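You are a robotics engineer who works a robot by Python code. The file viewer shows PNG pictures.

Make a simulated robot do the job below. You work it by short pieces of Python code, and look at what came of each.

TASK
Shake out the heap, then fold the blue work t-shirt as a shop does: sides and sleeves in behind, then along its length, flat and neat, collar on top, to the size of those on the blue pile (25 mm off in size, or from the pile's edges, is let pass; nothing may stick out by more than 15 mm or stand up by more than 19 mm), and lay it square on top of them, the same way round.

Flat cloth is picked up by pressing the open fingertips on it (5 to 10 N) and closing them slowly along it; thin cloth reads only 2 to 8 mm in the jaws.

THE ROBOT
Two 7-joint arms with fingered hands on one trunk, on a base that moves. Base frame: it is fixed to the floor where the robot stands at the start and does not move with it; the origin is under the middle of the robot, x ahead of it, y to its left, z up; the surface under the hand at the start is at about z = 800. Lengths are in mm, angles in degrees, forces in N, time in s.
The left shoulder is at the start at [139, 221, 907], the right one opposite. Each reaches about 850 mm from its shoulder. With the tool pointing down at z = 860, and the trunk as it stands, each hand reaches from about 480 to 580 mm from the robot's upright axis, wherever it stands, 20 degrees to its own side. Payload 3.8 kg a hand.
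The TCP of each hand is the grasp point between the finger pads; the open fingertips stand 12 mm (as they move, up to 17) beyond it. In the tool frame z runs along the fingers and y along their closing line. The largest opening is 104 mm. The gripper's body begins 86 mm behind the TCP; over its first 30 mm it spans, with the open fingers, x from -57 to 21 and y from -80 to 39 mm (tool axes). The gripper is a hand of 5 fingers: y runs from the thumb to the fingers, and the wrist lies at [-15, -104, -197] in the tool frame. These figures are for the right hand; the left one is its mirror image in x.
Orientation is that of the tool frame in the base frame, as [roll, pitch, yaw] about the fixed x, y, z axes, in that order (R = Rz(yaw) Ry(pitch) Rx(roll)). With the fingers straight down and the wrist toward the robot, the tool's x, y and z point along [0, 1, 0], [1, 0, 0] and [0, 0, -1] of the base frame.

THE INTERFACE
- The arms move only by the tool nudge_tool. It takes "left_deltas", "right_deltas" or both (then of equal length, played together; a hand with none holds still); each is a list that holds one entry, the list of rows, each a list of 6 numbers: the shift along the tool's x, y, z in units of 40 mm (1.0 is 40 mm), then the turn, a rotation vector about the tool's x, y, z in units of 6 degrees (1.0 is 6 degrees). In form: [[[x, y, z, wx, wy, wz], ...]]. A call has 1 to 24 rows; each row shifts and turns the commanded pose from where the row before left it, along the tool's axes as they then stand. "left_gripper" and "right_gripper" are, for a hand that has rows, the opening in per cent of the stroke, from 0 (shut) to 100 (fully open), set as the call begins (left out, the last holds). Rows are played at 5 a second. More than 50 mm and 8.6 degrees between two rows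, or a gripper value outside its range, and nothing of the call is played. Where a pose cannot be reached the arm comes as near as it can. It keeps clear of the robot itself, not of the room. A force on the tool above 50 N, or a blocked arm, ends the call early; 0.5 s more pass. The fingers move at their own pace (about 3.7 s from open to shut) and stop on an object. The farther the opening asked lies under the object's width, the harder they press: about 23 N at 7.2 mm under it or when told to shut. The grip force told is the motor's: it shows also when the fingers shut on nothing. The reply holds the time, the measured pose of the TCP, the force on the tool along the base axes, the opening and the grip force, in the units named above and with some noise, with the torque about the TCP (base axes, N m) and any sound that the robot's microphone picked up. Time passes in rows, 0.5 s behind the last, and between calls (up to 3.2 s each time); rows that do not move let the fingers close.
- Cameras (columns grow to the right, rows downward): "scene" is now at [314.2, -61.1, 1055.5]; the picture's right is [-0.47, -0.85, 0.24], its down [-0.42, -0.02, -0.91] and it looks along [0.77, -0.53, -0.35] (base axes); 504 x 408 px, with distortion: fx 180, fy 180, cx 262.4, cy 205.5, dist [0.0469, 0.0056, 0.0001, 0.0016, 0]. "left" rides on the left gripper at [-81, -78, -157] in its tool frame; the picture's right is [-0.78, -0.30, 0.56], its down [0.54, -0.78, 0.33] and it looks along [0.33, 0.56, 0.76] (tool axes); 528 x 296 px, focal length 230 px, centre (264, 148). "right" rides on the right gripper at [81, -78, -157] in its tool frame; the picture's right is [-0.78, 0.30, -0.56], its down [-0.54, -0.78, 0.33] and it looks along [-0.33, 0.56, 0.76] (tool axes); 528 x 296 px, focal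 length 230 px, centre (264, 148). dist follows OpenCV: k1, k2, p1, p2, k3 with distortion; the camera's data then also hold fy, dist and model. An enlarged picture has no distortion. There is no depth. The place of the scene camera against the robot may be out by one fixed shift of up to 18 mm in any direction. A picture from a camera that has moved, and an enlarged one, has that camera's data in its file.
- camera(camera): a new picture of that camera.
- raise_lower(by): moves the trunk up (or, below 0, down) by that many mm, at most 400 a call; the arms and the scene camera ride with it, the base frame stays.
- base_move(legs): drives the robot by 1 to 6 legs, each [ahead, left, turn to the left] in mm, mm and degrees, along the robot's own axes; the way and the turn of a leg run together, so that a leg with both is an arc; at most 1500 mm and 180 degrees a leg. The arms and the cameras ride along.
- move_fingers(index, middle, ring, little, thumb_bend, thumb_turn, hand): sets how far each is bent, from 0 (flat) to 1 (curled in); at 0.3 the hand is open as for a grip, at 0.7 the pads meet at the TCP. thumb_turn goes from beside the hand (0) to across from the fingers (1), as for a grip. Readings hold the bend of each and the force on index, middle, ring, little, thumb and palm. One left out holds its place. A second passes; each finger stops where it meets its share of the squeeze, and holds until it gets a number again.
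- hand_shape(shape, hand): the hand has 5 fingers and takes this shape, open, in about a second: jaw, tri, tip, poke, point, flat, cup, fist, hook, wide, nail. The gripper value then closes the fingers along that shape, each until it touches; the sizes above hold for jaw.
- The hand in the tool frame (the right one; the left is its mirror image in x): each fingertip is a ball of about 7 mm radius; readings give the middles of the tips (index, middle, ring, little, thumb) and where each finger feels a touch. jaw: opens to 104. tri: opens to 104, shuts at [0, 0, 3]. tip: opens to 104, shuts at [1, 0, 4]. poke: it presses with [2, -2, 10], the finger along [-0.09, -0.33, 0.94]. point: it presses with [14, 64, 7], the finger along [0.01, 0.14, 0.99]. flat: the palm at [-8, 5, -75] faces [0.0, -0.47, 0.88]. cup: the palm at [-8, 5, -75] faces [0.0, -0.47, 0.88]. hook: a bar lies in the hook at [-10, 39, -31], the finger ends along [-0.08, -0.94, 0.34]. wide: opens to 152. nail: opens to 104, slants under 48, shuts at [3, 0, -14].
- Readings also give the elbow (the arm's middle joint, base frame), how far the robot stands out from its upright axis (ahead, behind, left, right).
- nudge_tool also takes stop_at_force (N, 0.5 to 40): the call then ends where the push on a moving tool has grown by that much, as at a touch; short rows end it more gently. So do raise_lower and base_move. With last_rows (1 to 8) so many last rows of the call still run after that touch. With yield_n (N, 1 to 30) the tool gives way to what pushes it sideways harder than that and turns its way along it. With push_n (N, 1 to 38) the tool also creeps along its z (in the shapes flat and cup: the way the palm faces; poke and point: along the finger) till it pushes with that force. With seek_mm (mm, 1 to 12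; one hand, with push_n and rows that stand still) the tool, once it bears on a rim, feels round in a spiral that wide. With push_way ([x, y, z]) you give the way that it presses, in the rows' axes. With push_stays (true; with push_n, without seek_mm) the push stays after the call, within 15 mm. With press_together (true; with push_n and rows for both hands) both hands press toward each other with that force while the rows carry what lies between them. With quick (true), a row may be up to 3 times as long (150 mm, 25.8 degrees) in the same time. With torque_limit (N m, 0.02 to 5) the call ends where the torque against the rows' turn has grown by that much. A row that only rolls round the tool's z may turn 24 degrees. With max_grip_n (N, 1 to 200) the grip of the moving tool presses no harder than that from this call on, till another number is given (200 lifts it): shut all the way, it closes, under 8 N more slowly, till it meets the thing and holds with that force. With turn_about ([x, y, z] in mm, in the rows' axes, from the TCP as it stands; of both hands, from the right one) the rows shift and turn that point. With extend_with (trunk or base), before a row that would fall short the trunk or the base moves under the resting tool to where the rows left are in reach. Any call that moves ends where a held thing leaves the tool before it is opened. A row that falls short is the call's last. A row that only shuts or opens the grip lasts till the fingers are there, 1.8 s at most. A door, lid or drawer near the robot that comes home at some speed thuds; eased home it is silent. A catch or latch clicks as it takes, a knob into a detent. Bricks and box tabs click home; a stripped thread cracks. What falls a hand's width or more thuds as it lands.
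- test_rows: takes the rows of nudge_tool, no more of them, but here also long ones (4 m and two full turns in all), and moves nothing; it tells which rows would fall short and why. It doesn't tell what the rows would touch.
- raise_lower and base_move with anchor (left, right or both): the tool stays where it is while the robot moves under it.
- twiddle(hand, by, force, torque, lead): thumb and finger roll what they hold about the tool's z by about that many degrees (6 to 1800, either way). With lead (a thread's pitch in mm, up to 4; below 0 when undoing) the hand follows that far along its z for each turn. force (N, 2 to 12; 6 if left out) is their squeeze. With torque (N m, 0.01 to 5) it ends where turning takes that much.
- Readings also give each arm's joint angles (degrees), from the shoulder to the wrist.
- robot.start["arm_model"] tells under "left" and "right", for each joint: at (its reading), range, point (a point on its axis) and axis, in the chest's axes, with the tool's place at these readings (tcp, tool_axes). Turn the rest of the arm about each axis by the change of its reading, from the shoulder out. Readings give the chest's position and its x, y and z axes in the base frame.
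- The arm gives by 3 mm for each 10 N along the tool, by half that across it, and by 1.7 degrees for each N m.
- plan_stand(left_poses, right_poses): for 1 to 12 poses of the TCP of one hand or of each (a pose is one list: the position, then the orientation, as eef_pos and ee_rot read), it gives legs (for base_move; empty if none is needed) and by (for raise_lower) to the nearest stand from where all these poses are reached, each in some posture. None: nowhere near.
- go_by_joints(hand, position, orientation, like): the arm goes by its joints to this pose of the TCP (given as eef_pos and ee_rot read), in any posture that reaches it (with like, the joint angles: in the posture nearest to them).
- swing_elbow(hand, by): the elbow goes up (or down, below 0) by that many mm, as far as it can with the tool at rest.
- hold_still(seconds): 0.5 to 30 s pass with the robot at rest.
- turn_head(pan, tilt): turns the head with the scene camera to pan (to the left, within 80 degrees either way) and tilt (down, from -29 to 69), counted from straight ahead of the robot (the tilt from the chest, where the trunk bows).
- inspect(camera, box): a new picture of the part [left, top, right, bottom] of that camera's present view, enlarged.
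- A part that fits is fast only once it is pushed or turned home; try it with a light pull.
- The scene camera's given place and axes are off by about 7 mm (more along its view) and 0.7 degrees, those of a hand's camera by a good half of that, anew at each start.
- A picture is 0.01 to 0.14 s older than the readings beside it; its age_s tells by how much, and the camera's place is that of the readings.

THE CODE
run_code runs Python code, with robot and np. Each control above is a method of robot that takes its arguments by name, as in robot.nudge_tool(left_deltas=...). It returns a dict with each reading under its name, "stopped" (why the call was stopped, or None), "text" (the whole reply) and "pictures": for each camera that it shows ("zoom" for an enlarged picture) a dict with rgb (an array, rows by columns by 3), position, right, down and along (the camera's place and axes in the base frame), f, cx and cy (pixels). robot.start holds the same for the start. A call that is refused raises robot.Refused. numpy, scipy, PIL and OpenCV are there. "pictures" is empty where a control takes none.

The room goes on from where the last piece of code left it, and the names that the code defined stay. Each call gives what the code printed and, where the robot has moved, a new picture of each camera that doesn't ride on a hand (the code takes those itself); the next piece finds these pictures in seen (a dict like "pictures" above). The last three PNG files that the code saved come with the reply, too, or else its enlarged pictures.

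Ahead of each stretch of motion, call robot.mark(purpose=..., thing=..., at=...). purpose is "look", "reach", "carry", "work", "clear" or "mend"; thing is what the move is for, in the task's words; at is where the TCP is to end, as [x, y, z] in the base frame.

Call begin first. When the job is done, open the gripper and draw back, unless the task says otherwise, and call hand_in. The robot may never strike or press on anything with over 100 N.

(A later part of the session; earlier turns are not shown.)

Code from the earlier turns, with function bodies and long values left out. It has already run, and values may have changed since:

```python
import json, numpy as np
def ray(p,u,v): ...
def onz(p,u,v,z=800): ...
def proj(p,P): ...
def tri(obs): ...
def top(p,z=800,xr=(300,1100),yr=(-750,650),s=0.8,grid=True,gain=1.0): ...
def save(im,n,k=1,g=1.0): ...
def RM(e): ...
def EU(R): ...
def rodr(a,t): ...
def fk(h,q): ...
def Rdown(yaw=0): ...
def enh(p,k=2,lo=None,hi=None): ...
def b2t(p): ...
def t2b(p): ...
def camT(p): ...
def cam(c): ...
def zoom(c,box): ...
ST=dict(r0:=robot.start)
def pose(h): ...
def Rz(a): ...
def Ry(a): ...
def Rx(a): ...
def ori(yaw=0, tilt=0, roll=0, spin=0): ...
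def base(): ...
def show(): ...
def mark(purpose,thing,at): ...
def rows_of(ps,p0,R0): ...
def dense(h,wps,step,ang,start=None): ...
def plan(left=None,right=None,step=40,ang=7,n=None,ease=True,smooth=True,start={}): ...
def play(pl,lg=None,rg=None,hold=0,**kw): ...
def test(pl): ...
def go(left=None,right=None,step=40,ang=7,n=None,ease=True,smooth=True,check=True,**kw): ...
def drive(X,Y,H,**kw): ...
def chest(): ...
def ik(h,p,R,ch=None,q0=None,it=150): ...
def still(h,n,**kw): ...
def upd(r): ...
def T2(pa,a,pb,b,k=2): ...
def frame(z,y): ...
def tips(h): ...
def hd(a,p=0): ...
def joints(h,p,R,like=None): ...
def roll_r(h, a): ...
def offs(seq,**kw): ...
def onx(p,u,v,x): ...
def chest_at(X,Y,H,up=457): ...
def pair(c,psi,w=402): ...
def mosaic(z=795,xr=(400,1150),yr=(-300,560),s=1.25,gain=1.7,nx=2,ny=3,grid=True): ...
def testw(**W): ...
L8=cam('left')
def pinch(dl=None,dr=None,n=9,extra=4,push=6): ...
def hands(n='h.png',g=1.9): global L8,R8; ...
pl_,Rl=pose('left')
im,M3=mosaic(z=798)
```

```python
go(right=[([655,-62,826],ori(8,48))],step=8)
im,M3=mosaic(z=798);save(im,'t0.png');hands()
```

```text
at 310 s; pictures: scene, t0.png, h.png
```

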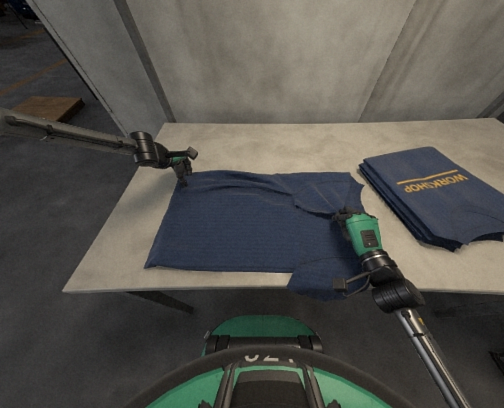

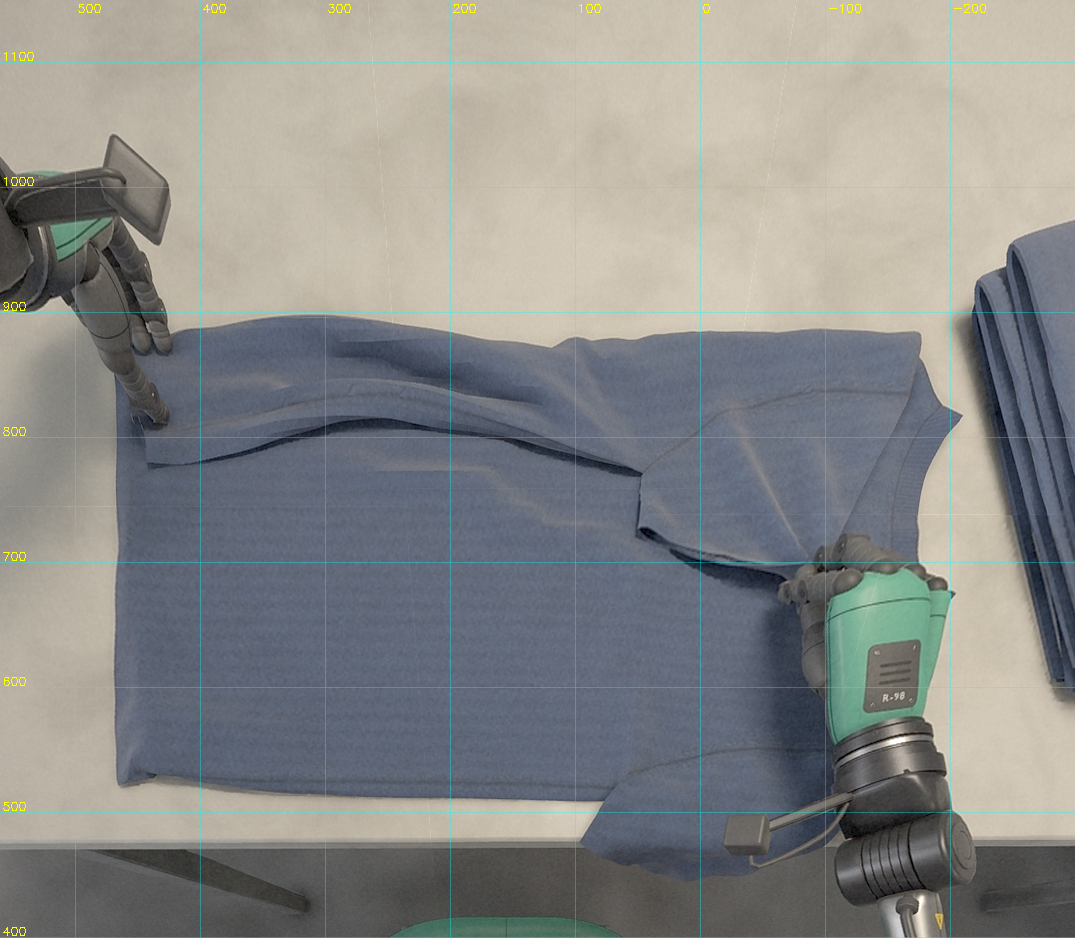

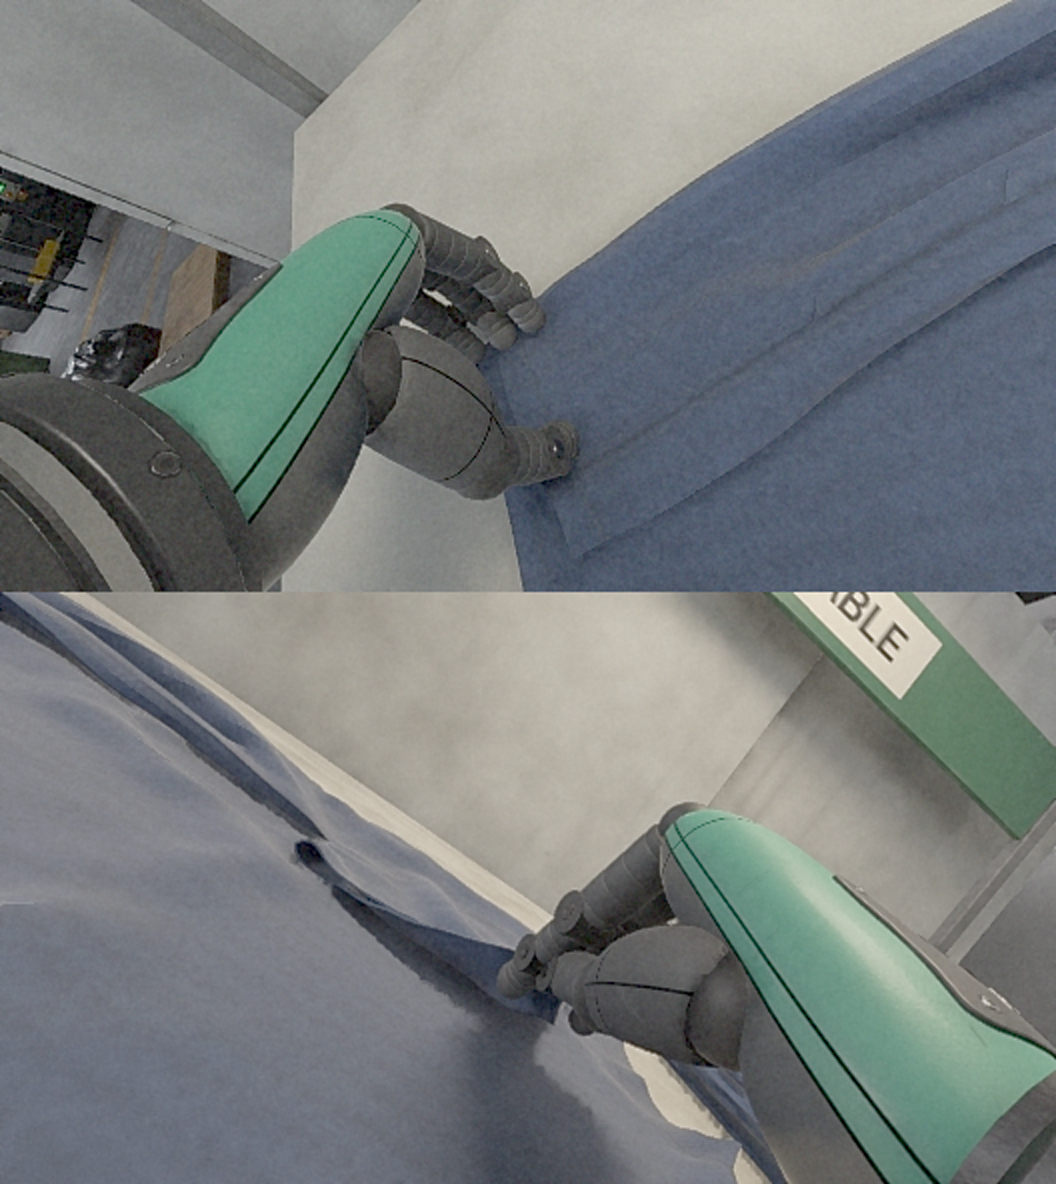

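```python
mark('clear','far side and sleeve of the blue work t-shirt',[600,-130,930])
p,R=pose('right')
go(right=[(p+[0,0,1],R)],n=5,rg=30)
pl_,Rl=pose('left')
r=go(right=[([615,-65,845],ori(10,45)),([600,-110,930],ori(20,35))],left=[(pl_+[0,0,25],Rl),(pl_+[-5,0,70],Rl)],step=22);show()
im,M3=mosaic(z=798);save(im,'t.png');hands()
```

```text
Traceback (most recent call last):
  File "code93", line 6, in <module>
    r=go(right=[([615,-65,845],ori(10,45)),([600,-110,930],ori(20,35))],left=[(pl_+[0,0,25],Rl),(pl_+[-5,0,70],Rl)],step=22);show()
  File "code8", line 92, in go
    if 'every row is in reach' not in t or 'fall short' in t: raise Exception(t)
                                                              ^^^^^^^^^^^^^^^^^^
Exception: right hand would fall short: row 7, 8 (row 7: joint 4 at its end (1 is at the shoulder); short by 14.0 mm and 2.0 degrees; the last pose is in reach with the trunk moved by 50.0 mm; with extend_with the robot looks for a place from which the rows are in reach)
at 312 s; pictures: scene
```

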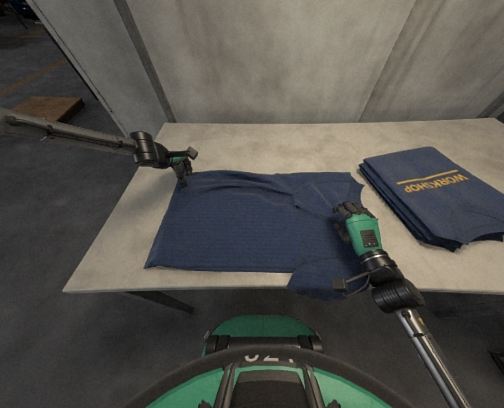

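```python
r=go(right=[([618,-68,845],ori(12,45)),([630,-170,915],ori(30,40))],left=[(pl_+[0,0,25],Rl),(pl_+[-5,0,70],Rl)],step=22);show()
im,M3=mosaic(z=798);save(im,'t.png');hands()
```

```text
t=314.5 stop=None base=[235.5 154.4   0. ] trunk=[-256.0, 200.0]
 l p=[837.9 432.9 884.9] z=[-0. -0. -1.] y=[ 1.    0.05 -0.  ] F=[-0.3 -0.  -0.1] open=41.1 grip=0.0 ff=[0.1, 0.0, 0.1, 0.0, 0.0, 0.1] q=[-55, 139, 31, 92, 71, -28, 69]
 r p=[ 630.8 -170.4  915.7] z=[ 0.55  0.33 -0.77] y=[0.66 0.38 0.64] F=[ 0.2  0.4 -0.7] open=33.0 grip=0.0 ff=[0.0, 0.1, 0.0, 0.0, 0.0, 0.0] q=[-60, 55, 40, 125, -26, 20, 83]
at 315 s; pictures: scene, t.png, h.png
```

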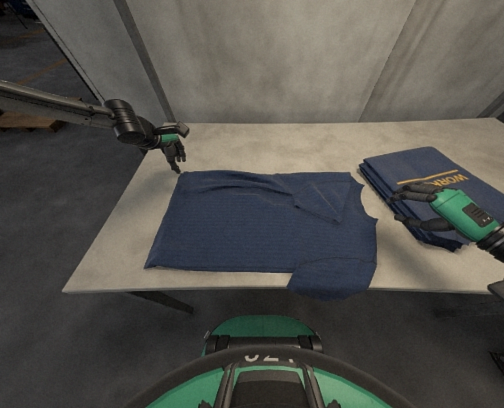

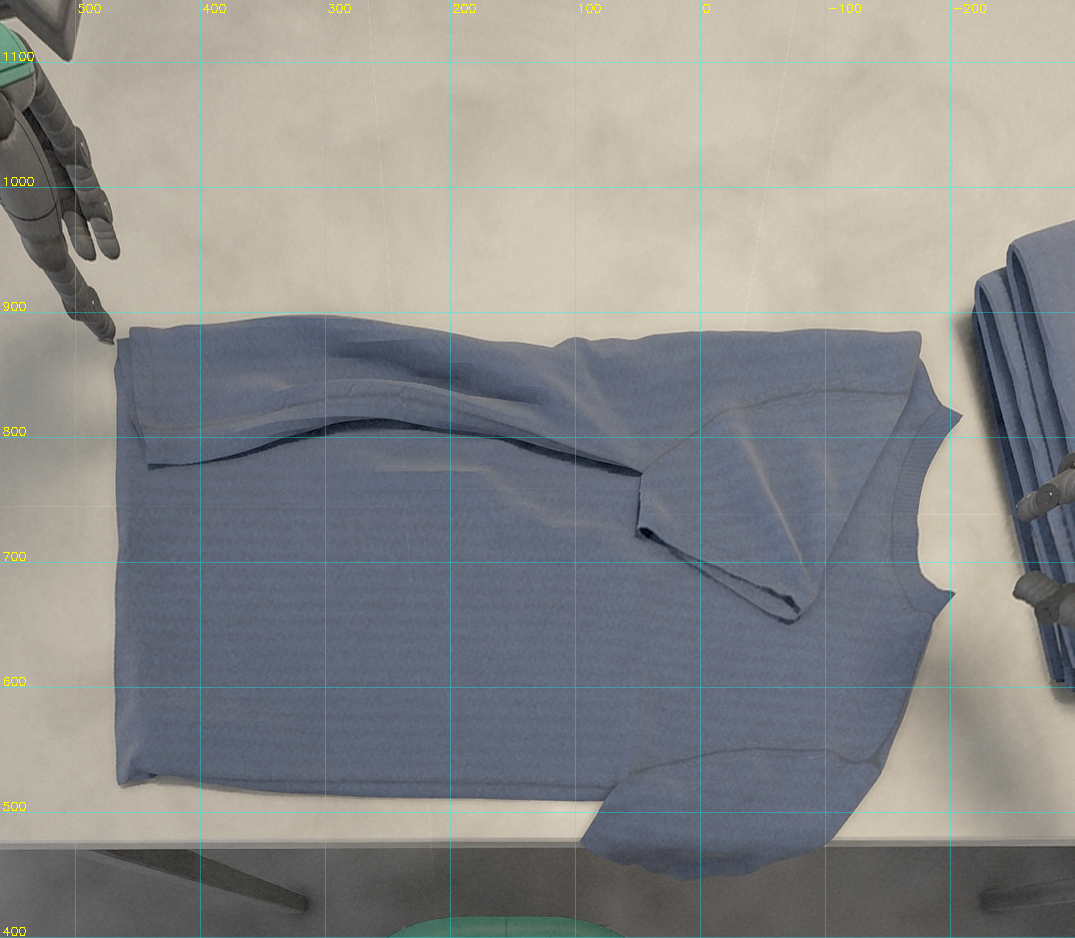

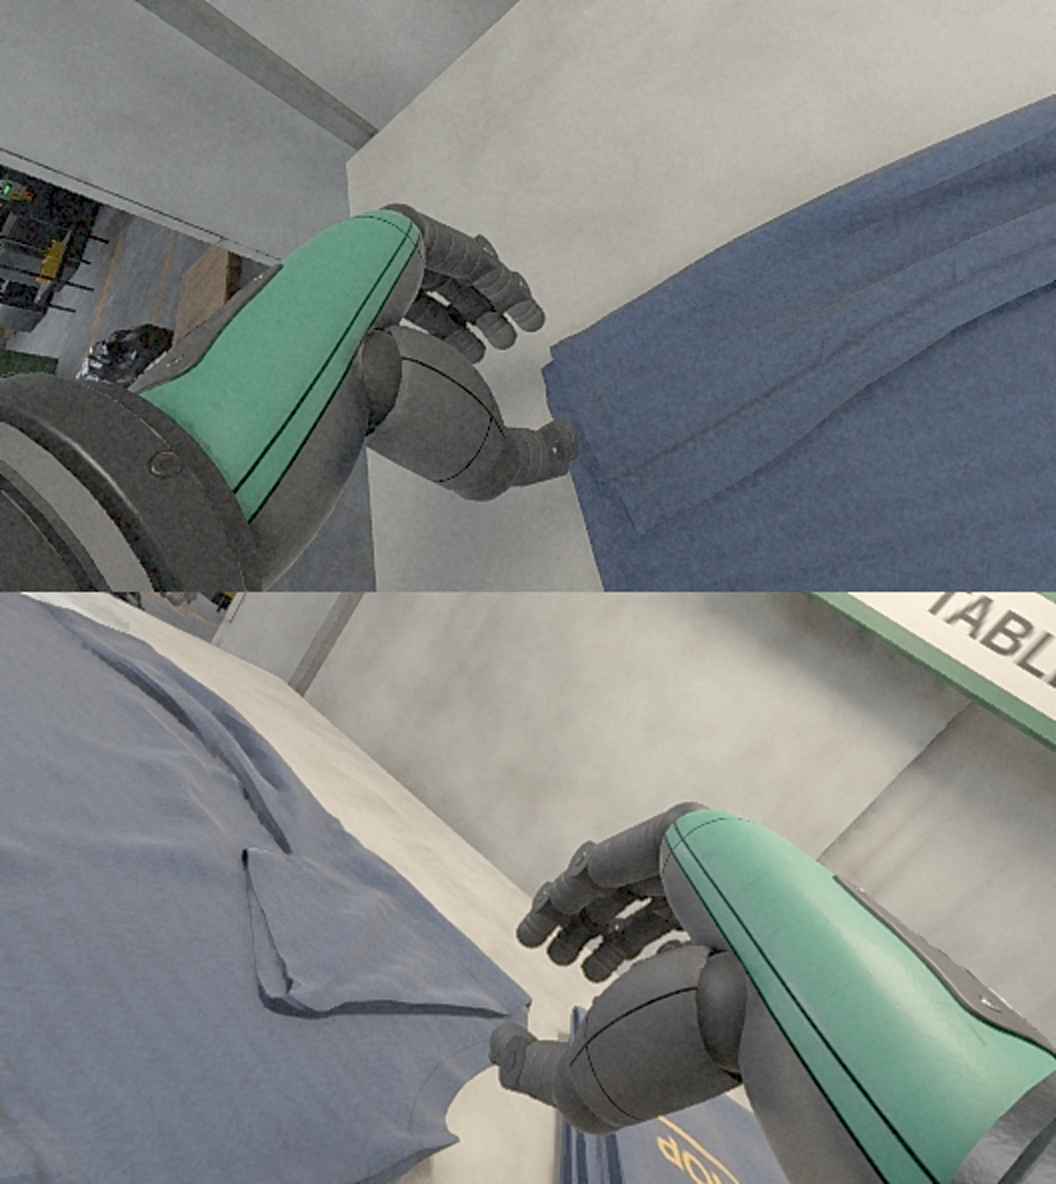

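```python
Za=zoom('scene',[175,155,295,215]);save(enh(Za),'z.png')
LZ=zoom('left',[300,30,528,270]);save(enh(LZ),'l.png')
Zb=zoom('scene',[275,240,385,310]);save(enh(Zb),'z2.png')
```

```text
at 315 s; pictures: z.png, l.png, z2.png
```

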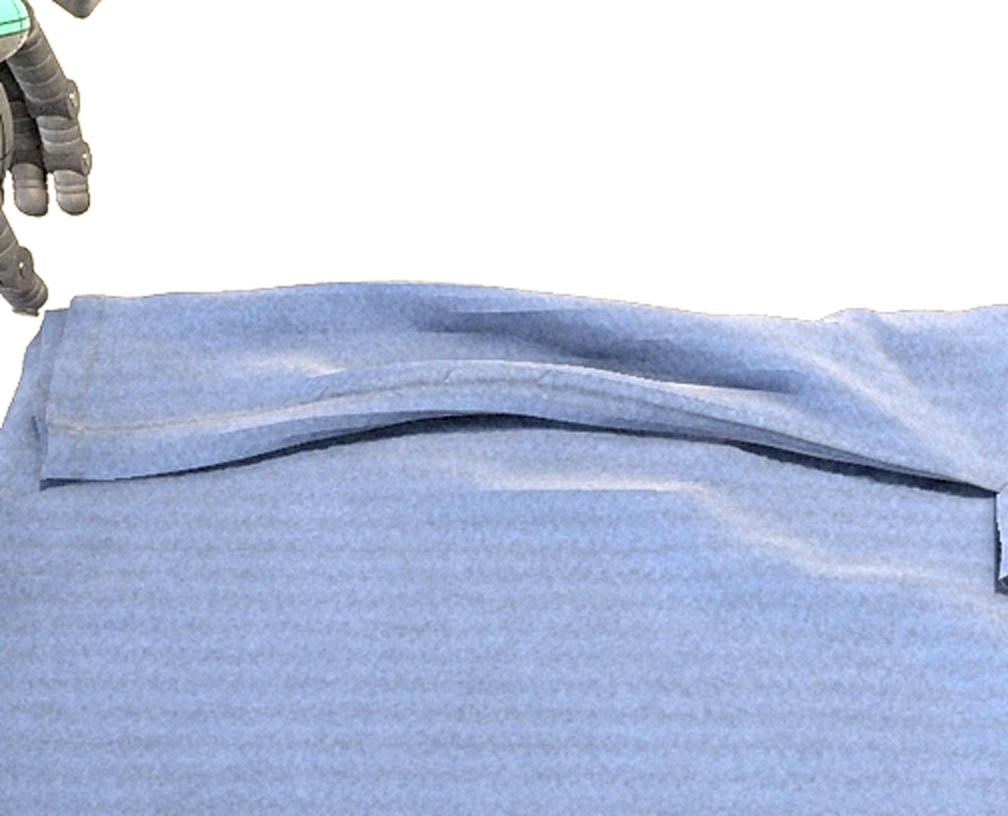

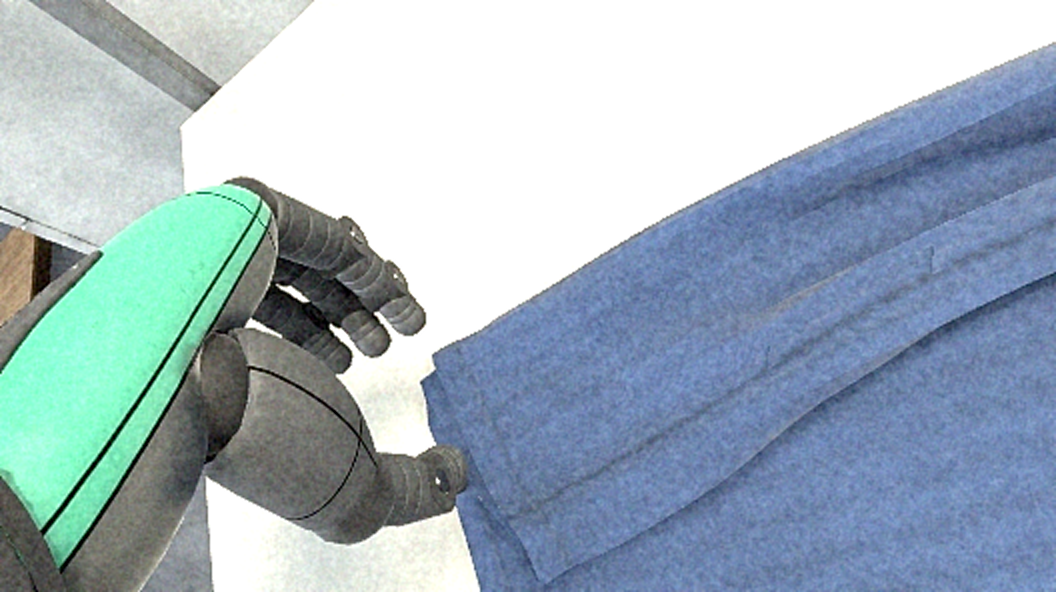

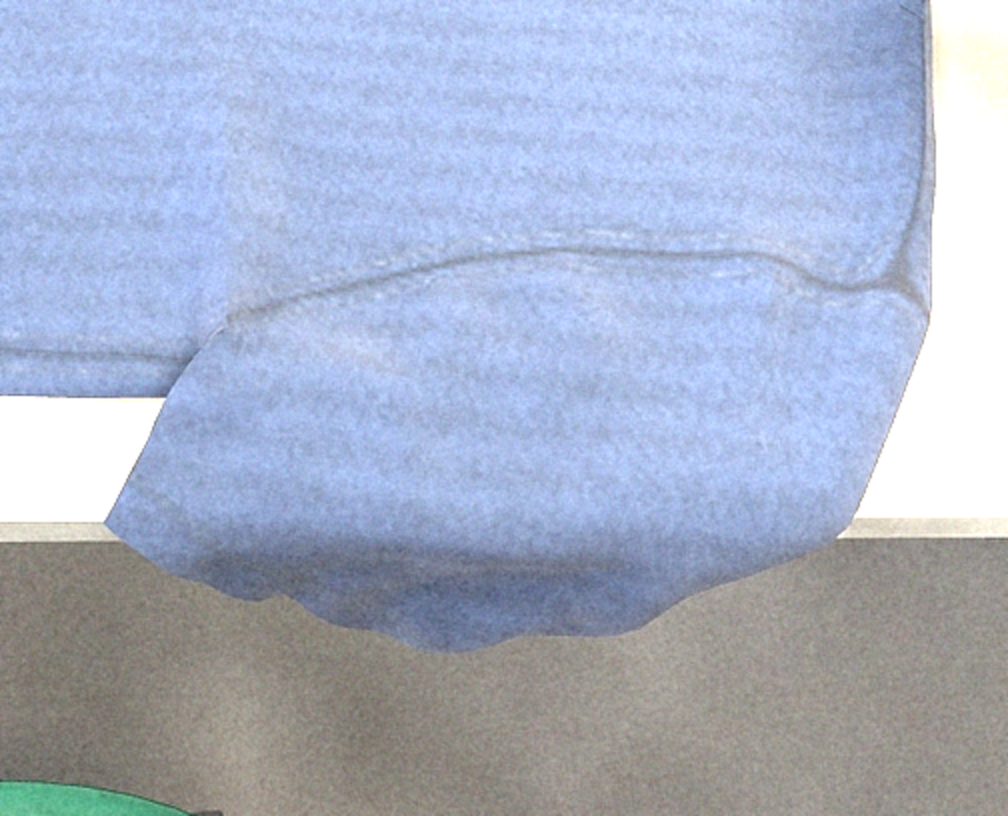

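```python
print('corner',T2(Za,(42,480),LZ,(543,582)),'fold hem',T2(Za,(75,297),LZ,(436,355)),'base hem',T2(Za,(48,311),LZ,(423,380)))
print('tick1',T2(Za,(318,402),LZ,(768,355)),'tick2',T2(Za,(452,375),LZ,(932,258)))
def curve_tri(pa,pts,pb,poly):
    poly=np.array(poly,float);D=np.vstack([np.linspace(poly[i],poly[i+1],25) for i in range(len(poly)-1)])
    for a in pts:
        best=min((tri([(pa,a[0]/2,a[1]/2),(pb,b[0]/2,b[1]/2)]) for b in D),key=lambda t:t[1][0]);print(a,best[0].round(),round(best[1][0],1))
curve_tri(Za,[(300,438),(400,414),(500,412)],LZ,[(543,582),(700,497),(800,418),(940,327),(1056,268)])
```

```text
corner (array([778., 443., 798.]), 1.4) fold hem (array([894., 460., 791.]), 0.7) base hem (array([885., 471., 791.]), 1.4)
tick1 (array([821., 331., 800.]), 2.4) tick2 (array([827., 274., 810.]), 0.7)
(300, 438) [797. 337. 802.] 0.4
(400, 414) [805. 294. 809.] 0.2
(500, 412) [811. 254. 803.] 0.2
at 315 s; pictures: none, as the robot has not moved
```

```python
mark('work','far side of the blue work t-shirt (smooth the flap)',[817,262,822])
q,e,a,_=ik('left',[817,265,890],ori(-10,0),q0=[50,40,-40,110,40,-80,30]);print(q.round())
joints('left',[817,265,890],ori(-10,0),q)
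go(left=[([818,262,822.5],ori(0))],step=22,lg=30);show()
upd(robot.nudge_tool(left_deltas=[[[0,-1.5/40,0,0,0,0]]*6+[[0.]*6]*3],left_gripper=0));print(ST['left_fingertips'])
go(left=[([800,262,838],ori(0,5))],step=10);show()
hands();im,M3=mosaic(z=798);save(im,'t.png')
```

```text
[ 56.  34. -54.  96.  36. -73.  39.]
t=320.0 stop=None base=[235.5 154.4   0. ] trunk=[-256.0, 200.0]
 l p=[818.  261.3 822.7] z=[ 0.   -0.01 -1.  ] y=[ 1. -0.  0.] F=[-0.3 -0.2  0. ] open=32.6 grip=0.1 ff=[0.0, 0.0, 0.0, 0.0, 0.1, 0.0] q=[49, 29, -54, 91, 23, -71, 49]
 r p=[ 630.5 -170.1  915.4] z=[ 0.55  0.32 -0.77] y=[0.66 0.39 0.64] F=[ 0.1  0.3 -0.6] open=33.0 grip=0.0 ff=[0.0, 0.0, 0.0, 0.2, 0.0, 0.0] q=[-60, 55, 40, 125, -26, 20, 82]

[[-1.4, 3.2, 4.0], [10.4, 1.2, 4.2], [27.9, 0.0, 0.1], [42.3, 1.6, -11.4], [1.8, -11.4, 4.2]]
t=323.4 stop=None base=[235.5 154.4   0. ] trunk=[-256.0, 200.0]
 l p=[800.  261.3 838.6] z=[ 0.08 -0.01 -1.  ] y=[1.   0.   0.08] F=[ 0.  -0.1 -0.1] open=0.0 grip=23.1 ff=[0.0, 0.0, 0.0, 0.0, 0.0, 0.0] q=[47, 34, -56, 100, 19, -72, 54]
 r p=[ 630.5 -170.1  915.5] z=[ 0.55  0.33 -0.77] y=[0.66 0.38 0.64] F=[ 0.1  0.1 -0.6] open=33.0 grip=0.1 ff=[0.0, 0.0, 0.0, 0.0, 0.0, 0.0] q=[-60, 55, 40, 125, -26, 20, 82]
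at 324 s; pictures: scene, h.png, t.png
```

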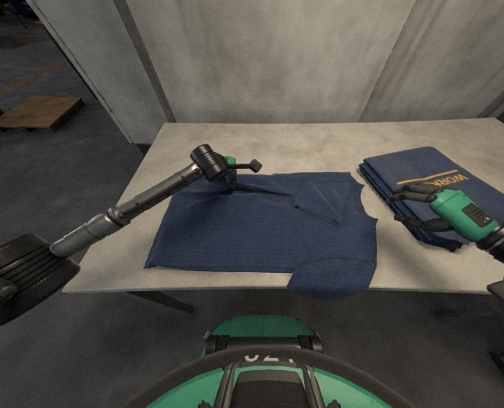

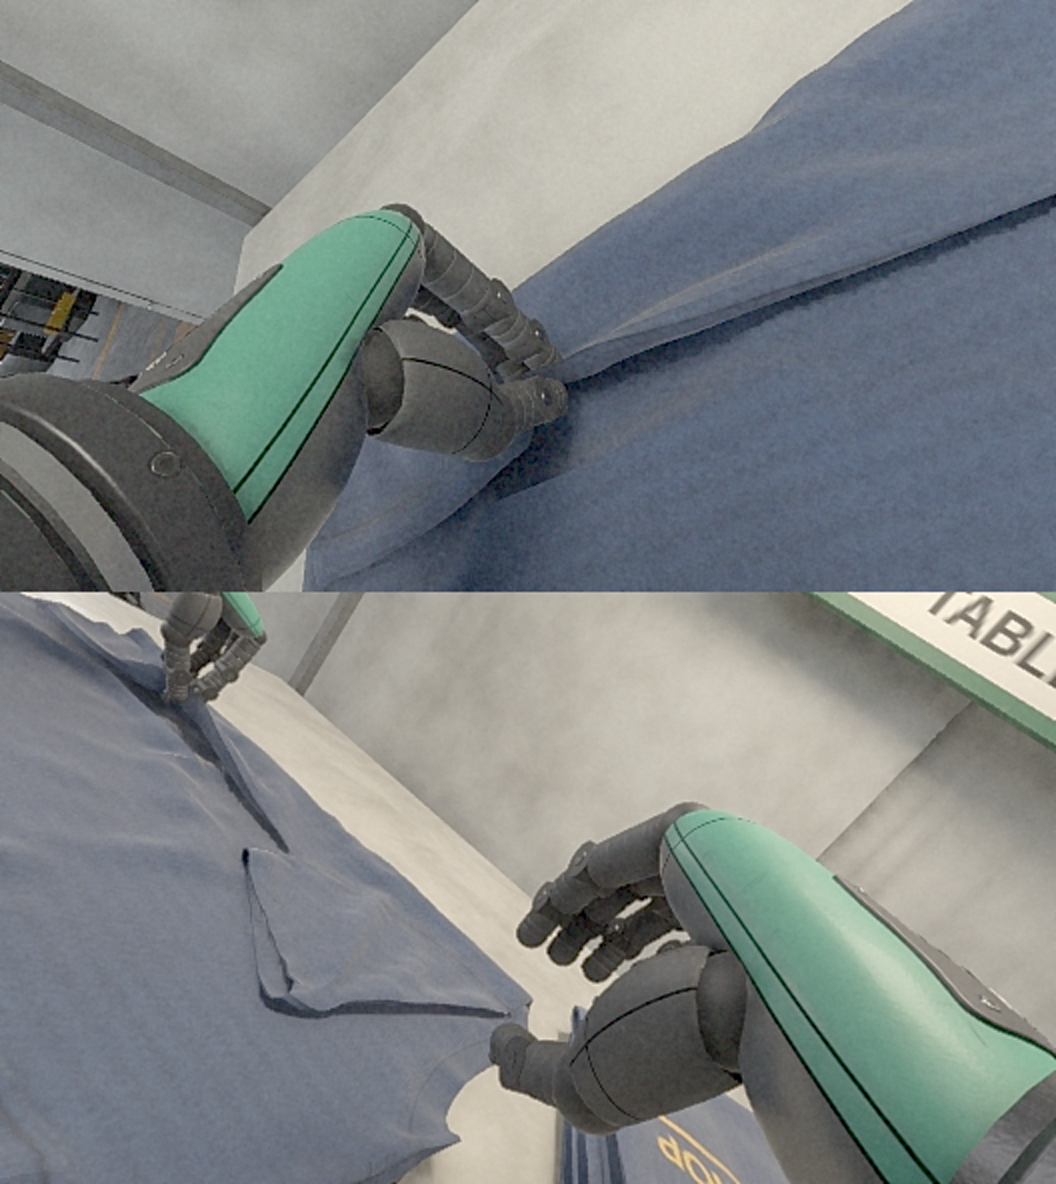

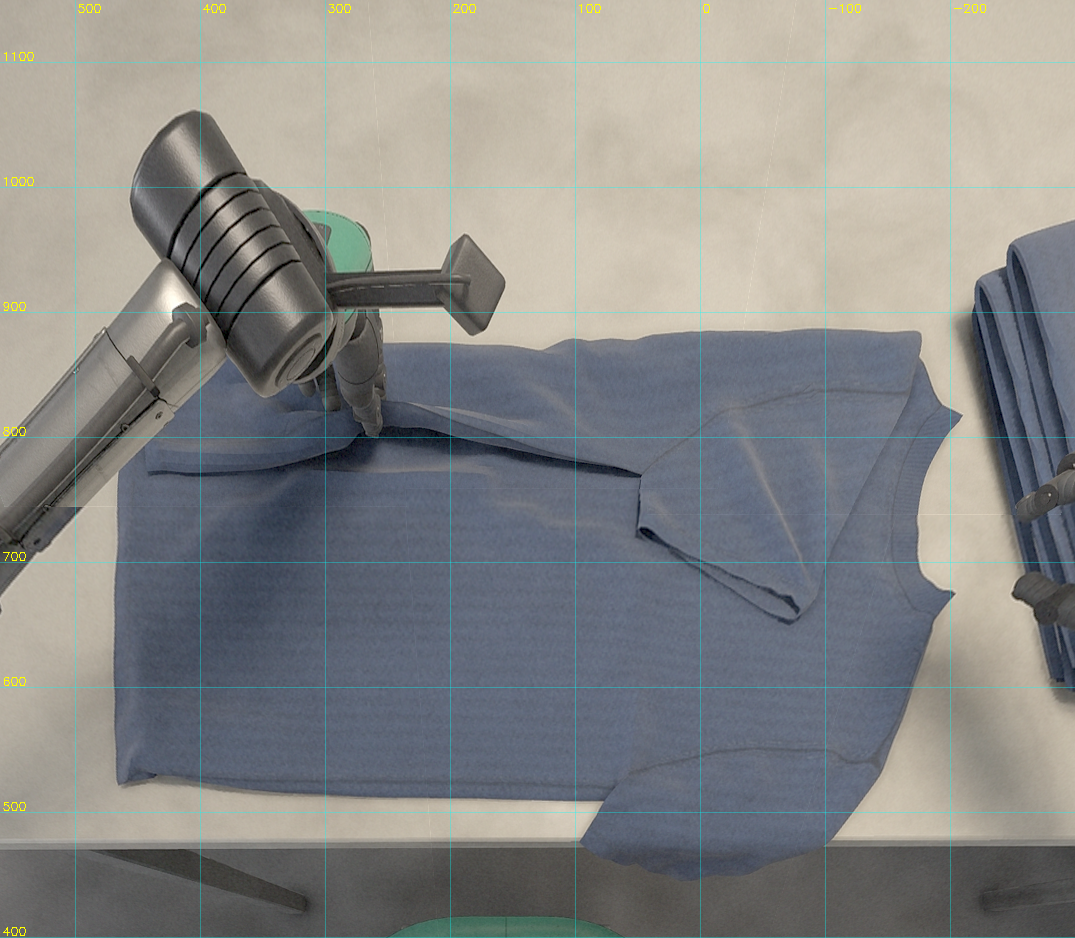

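```python
mark('clear','far side of the blue work t-shirt',[740,440,920])
go(left=[([801,262,829],ori(0,10))],n=2)
go(left=[([799,262,829],ori(0,10))],n=5,lg=25)
r=go(left=[([775,266,850],ori(0,10)),([740,440,920],ori(-10,10))],step=25)
drive(90,190,0);show()
im,M3=mosaic(z=798);save(im,'t.png');hands()
```

```text
t=331.0 stop=None base=[ 90.4 186.9   0.2] trunk=[-256.0, 200.0]
 l p=[595.  475.1 920.2] z=[ 0.17 -0.03 -0.98] y=[ 0.97 -0.17  0.18] F=[-0.3  0.3 -0.2] open=26.9 grip=0.0 ff=[0.1, 0.1, 0.1, 0.0, 0.1, 0.0] q=[36, 78, -41, 122, 47, -47, 41]
 r p=[ 486.2 -135.1  914.7] z=[ 0.55  0.32 -0.77] y=[0.66 0.39 0.64] F=[ 1.   0.7 -0.5] open=33.0 grip=0.2 ff=[0.0, 0.0, 0.0, 0.1, 0.0, 0.0] q=[-60, 55, 40, 125, -26, 20, 82]
at 331 s; pictures: scene, t.png, h.png
```

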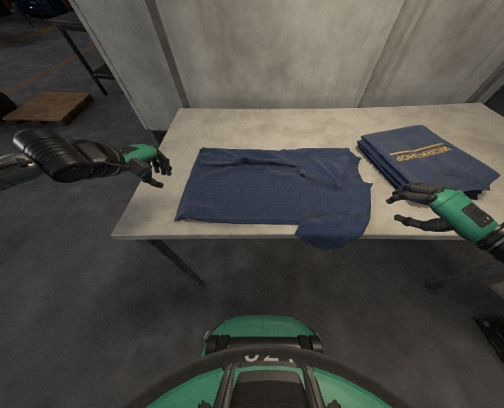

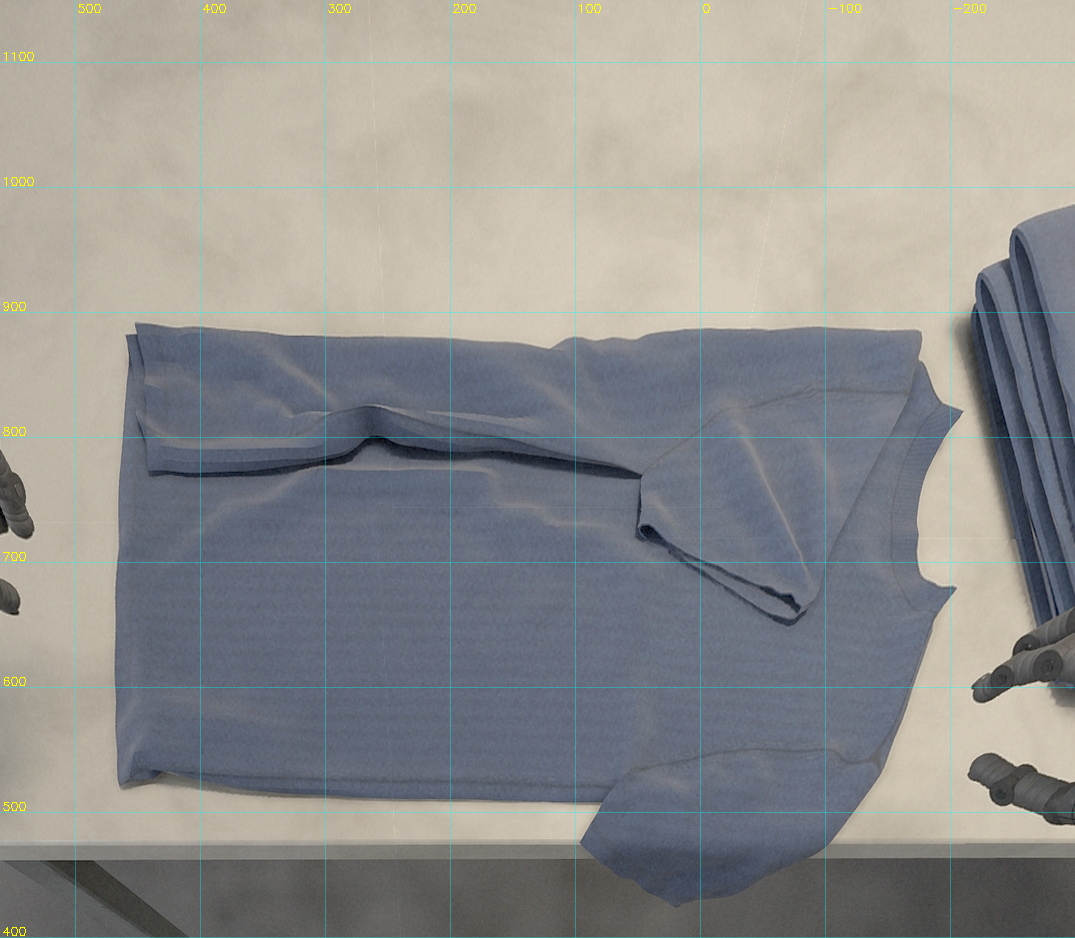

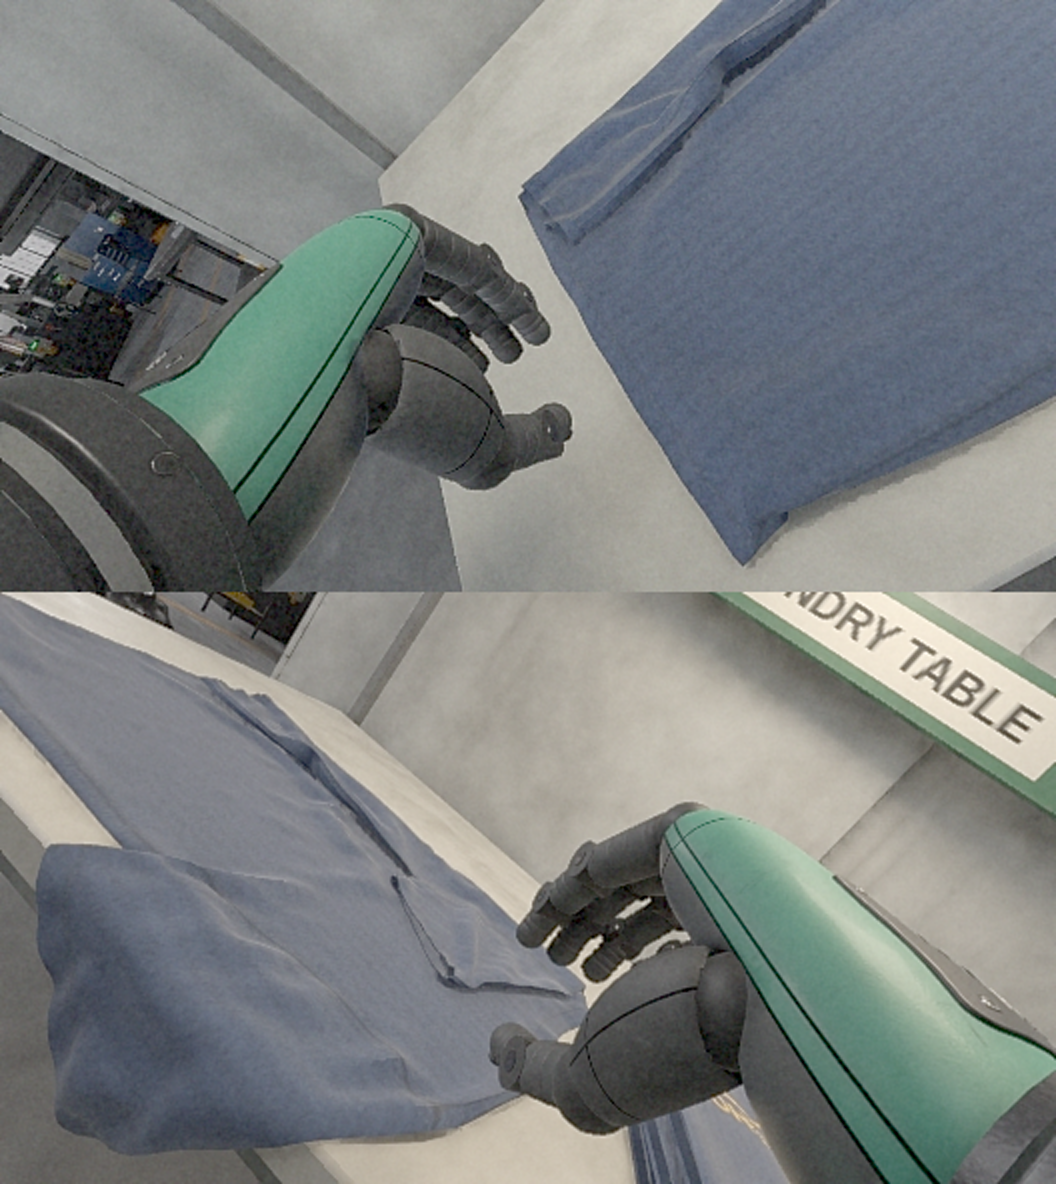

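```python
Za=zoom('scene',[285,200,385,262]);save(enh(Za),'z.png')
RZ=zoom('right',[0,110,270,296]);save(enh(RZ),'r.png')
save(top([L8],z=808,xr=(460,640),yr=(340,540),s=3,gain=1.8),'t.png')
```

```text
at 331 s; pictures: z.png, r.png, t.png
```

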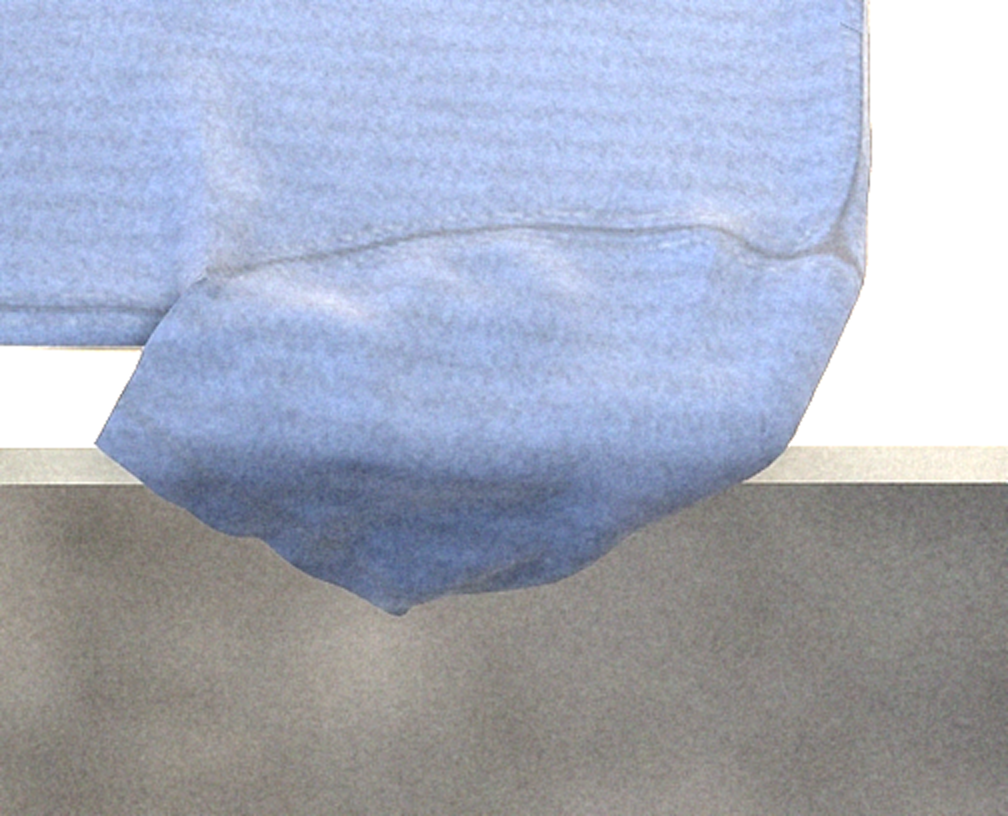

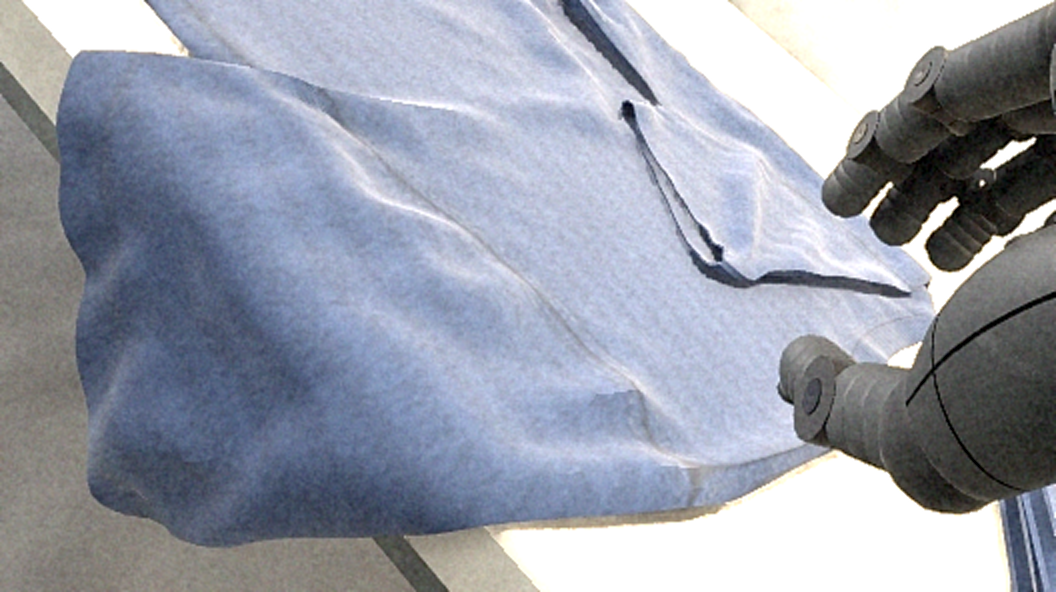

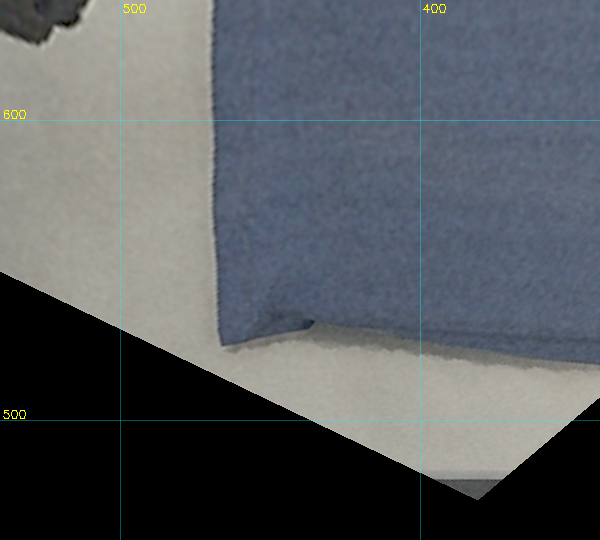

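```python
poly=[(80,52),(58,120),(62,220),(85,275),(77,350),(88,490),(110,510),(150,520),(200,545),(300,538),(480,528)]
curve_tri(Za,[(97,442),(170,500),(255,538),(320,578),(400,615),(480,593),(570,577),(650,525),(760,470)],RZ,poly)
print(T2(Za,(400,615),Zb,(450,652)))
```

```text
(97, 442) [660.  25. 437.] 0.2
(170, 500) [457.  77. 799.] 0.1
(255, 538) [444.  56. 803.] 0.1
(320, 578) [441.  34. 784.] 0.0
(400, 615) [438.   6. 762.] 0.0
(480, 593) [416.  10. 834.] 0.0
(570, 577) [406.   1. 868.] 0.0
(650, 525) [472. -82. 749.] 0.4
(760, 470) [ 479. -106.  775.] 0.1
(array([458., -14., 712.]), 2.0)
at 331 s; pictures: none, as the robot has not moved
```

```python
for X,up in((60,140),(60,180),(30,140)):
    ch=chest_at(X,187,0,up)
    for h,p,o in(('right',[458,-12,738],(15,108)),('right',[385,-30,715],(15,108)),('right',[400,-20,800],(15,80)),('right',[600,-20,990],(10,10)),('right',[830,-30,830],(0,0)),('left',[535,440,818],(0,0)),('left',[600,445,900],(-10,-15)),('left',[655,455,835],(-10,-40))):
        q,e,a,P=ik(h,p,ori(*o),ch,[0,40,0,110,30,-50,20],it=80);print(X,up,h,p,round(e),round(a),q.round(),P[3].round())
```

```text
60 140 right [458, -12, 738] 0 0 [-10.  12.  -7.  87.   4.  86.   7.] [ 48. -93. 772.]
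60 140 right [385, -30, 715] 0 0 [-18.  13.  -4.  86.   4.  96.   8.] [ 10. -95. 791.]
60 140 right [400, -20, 800] 0 0 [-47.  15.   6. 130.   2.  52.  11.] [ -88. -113.  891.]
60 140 right [600, -20, 990] 0 0 [ 81.  62. -37. 125.  63. -87.  41.] [ 300. -283.  994.]
60 140 right [830, -30, 830] 0 0 [ 80.  17. -30.  57.  28. -75.  14.] [ 416. -107.  935.]
60 140 left [535, 440, 818] 0 0 [ 27.  66.  -9. 137.  47. -82.  46.] [201. 672. 922.]
60 140 left [600, 445, 900] 0 0 [ 87.  62. -53. 108.  75. -92.  30.] [ 307.  654. 1003.]
60 140 left [655, 455, 835] 0 0 [102.  40. -79.  65.  84. -99.  15.] [ 395.  572. 1025.]
60 180 right [458, -12, 738] 0 0 [-4. 11. -8. 71.  4. 94.  8.] [ 74. -84. 805.]
60 180 right [385, -30, 715] 0 0 [-12.  11.  -6.  69.   3. 103.   9.] [ 38. -87. 816.]
60 180 right [400, -20, 800] 0 0 [-42.  17.   2. 119.   5.  54.   8.] [ -78. -122.  906.]
60 180 right [600, -20, 990] 0 0 [ 64.  58. -30. 125.  55. -85.  37.] [ 282. -272.  999.]
60 180 right [830, -30, 830] 0 0 [ 77.  14. -30.  46.  26. -66.  11.] [403. -90. 980.]
60 180 left [535, 440, 818] 0 0 [ 18.  55. -10. 132.  36. -81.  39.] [179. 643. 917.]
60 180 left [600, 445, 900] 0 0 [ 73.  58. -47. 105.  68. -90.  28.] [ 294.  644. 1016.]
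60 180 left [655, 455, 835] 0 0 [ 89.  34. -68.  58.  73. -98.  10.] [ 387.  549. 1033.]
30 140 right [458, -12, 738] 0 0 [-5. 12. -7. 84.  5. 85.  7.] [ 42. -92. 764.]
30 140 right [385, -30, 715] 0 0 [-14.  13.  -5.  84.   4.  94.   9.] [ -0. -96. 781.]
30 140 right [400, -20, 800] 0 0 [-41.  17.   5. 129.   4.  47.  10.] [ -99. -122.  868.]
30 140 right [600, -20, 990] 0 0 [ 82.  57. -38. 119.  60. -87.  37.] [ 289. -269.  987.]
30 140 right [830, -30, 830] 0 0 [ 88.  12. -30.  39.  27. -68.   9.] [403. -80. 970.]
30 140 left [535, 440, 818] 0 0 [ 36.  61. -17. 131.  45. -84.  43.] [196. 660. 909.]
30 140 left [600, 445, 900] 0 0 [ 89.  57. -55. 101.  73. -92.  27.] [ 298.  640. 1002.]
30 140 left [655, 455, 835] 0 0 [ 100.   31.  -72.   51.   77. -100.    8.] [ 385.  536. 1017.]
at 331 s; pictures: none, as the robot has not moved
```

```python
mark('reach','near side and sleeve of the blue work t-shirt',[458,-12,738])
drive(55,187,0)
upd(robot.raise_lower(by=-90,anchor='both'))
Rg=ori(12,108);G=np.array([458,-12,738.])
pl=plan(right=[([400,-100,870],ori(25,60)),([375,-50,770],ori(15,90)),(G-Rg[:,2]*75,Rg)],left=[([548,455,890],ori(-5,5)),([538,442,865],ori(0)),([535,440,850],ori(0))],step=30);t=test(pl);print(t)
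if 'fall short' not in t[1]:
    play(pl,lg=34,rg=65);show();hands()
    Za=zoom('scene',[270,200,400,300]);save(enh(Za),'z.png')
```

```text
(12, 'every row is in reach')
t=337.3 stop=None base=[ 55.1 194.7  -0.4] trunk=[-166.0, 290.0]
 l p=[535.5 440.1 849.1] z=[ 0. -0. -1.] y=[1. 0. 0.] F=[-0.2  0.3  0.3] open=34.7 grip=0.1 ff=[0.0, 0.0, 0.0, 0.2, 0.0, 0.0] q=[45, 75, -36, 132, 50, -73, 53]
 r p=[388.5 -27.  713.9] z=[0.93 0.2  0.31] y=[-0.3  -0.06  0.95] F=[ 0.2 -0.2 -0.2] open=69.0 grip=0.0 ff=[0.1, 0.1, 0.0, 0.0, 0.0, 0.0] q=[-13, 2, 5, 71, -6, 101, 14]
at 337 s; pictures: scene, h.png, z.png
```

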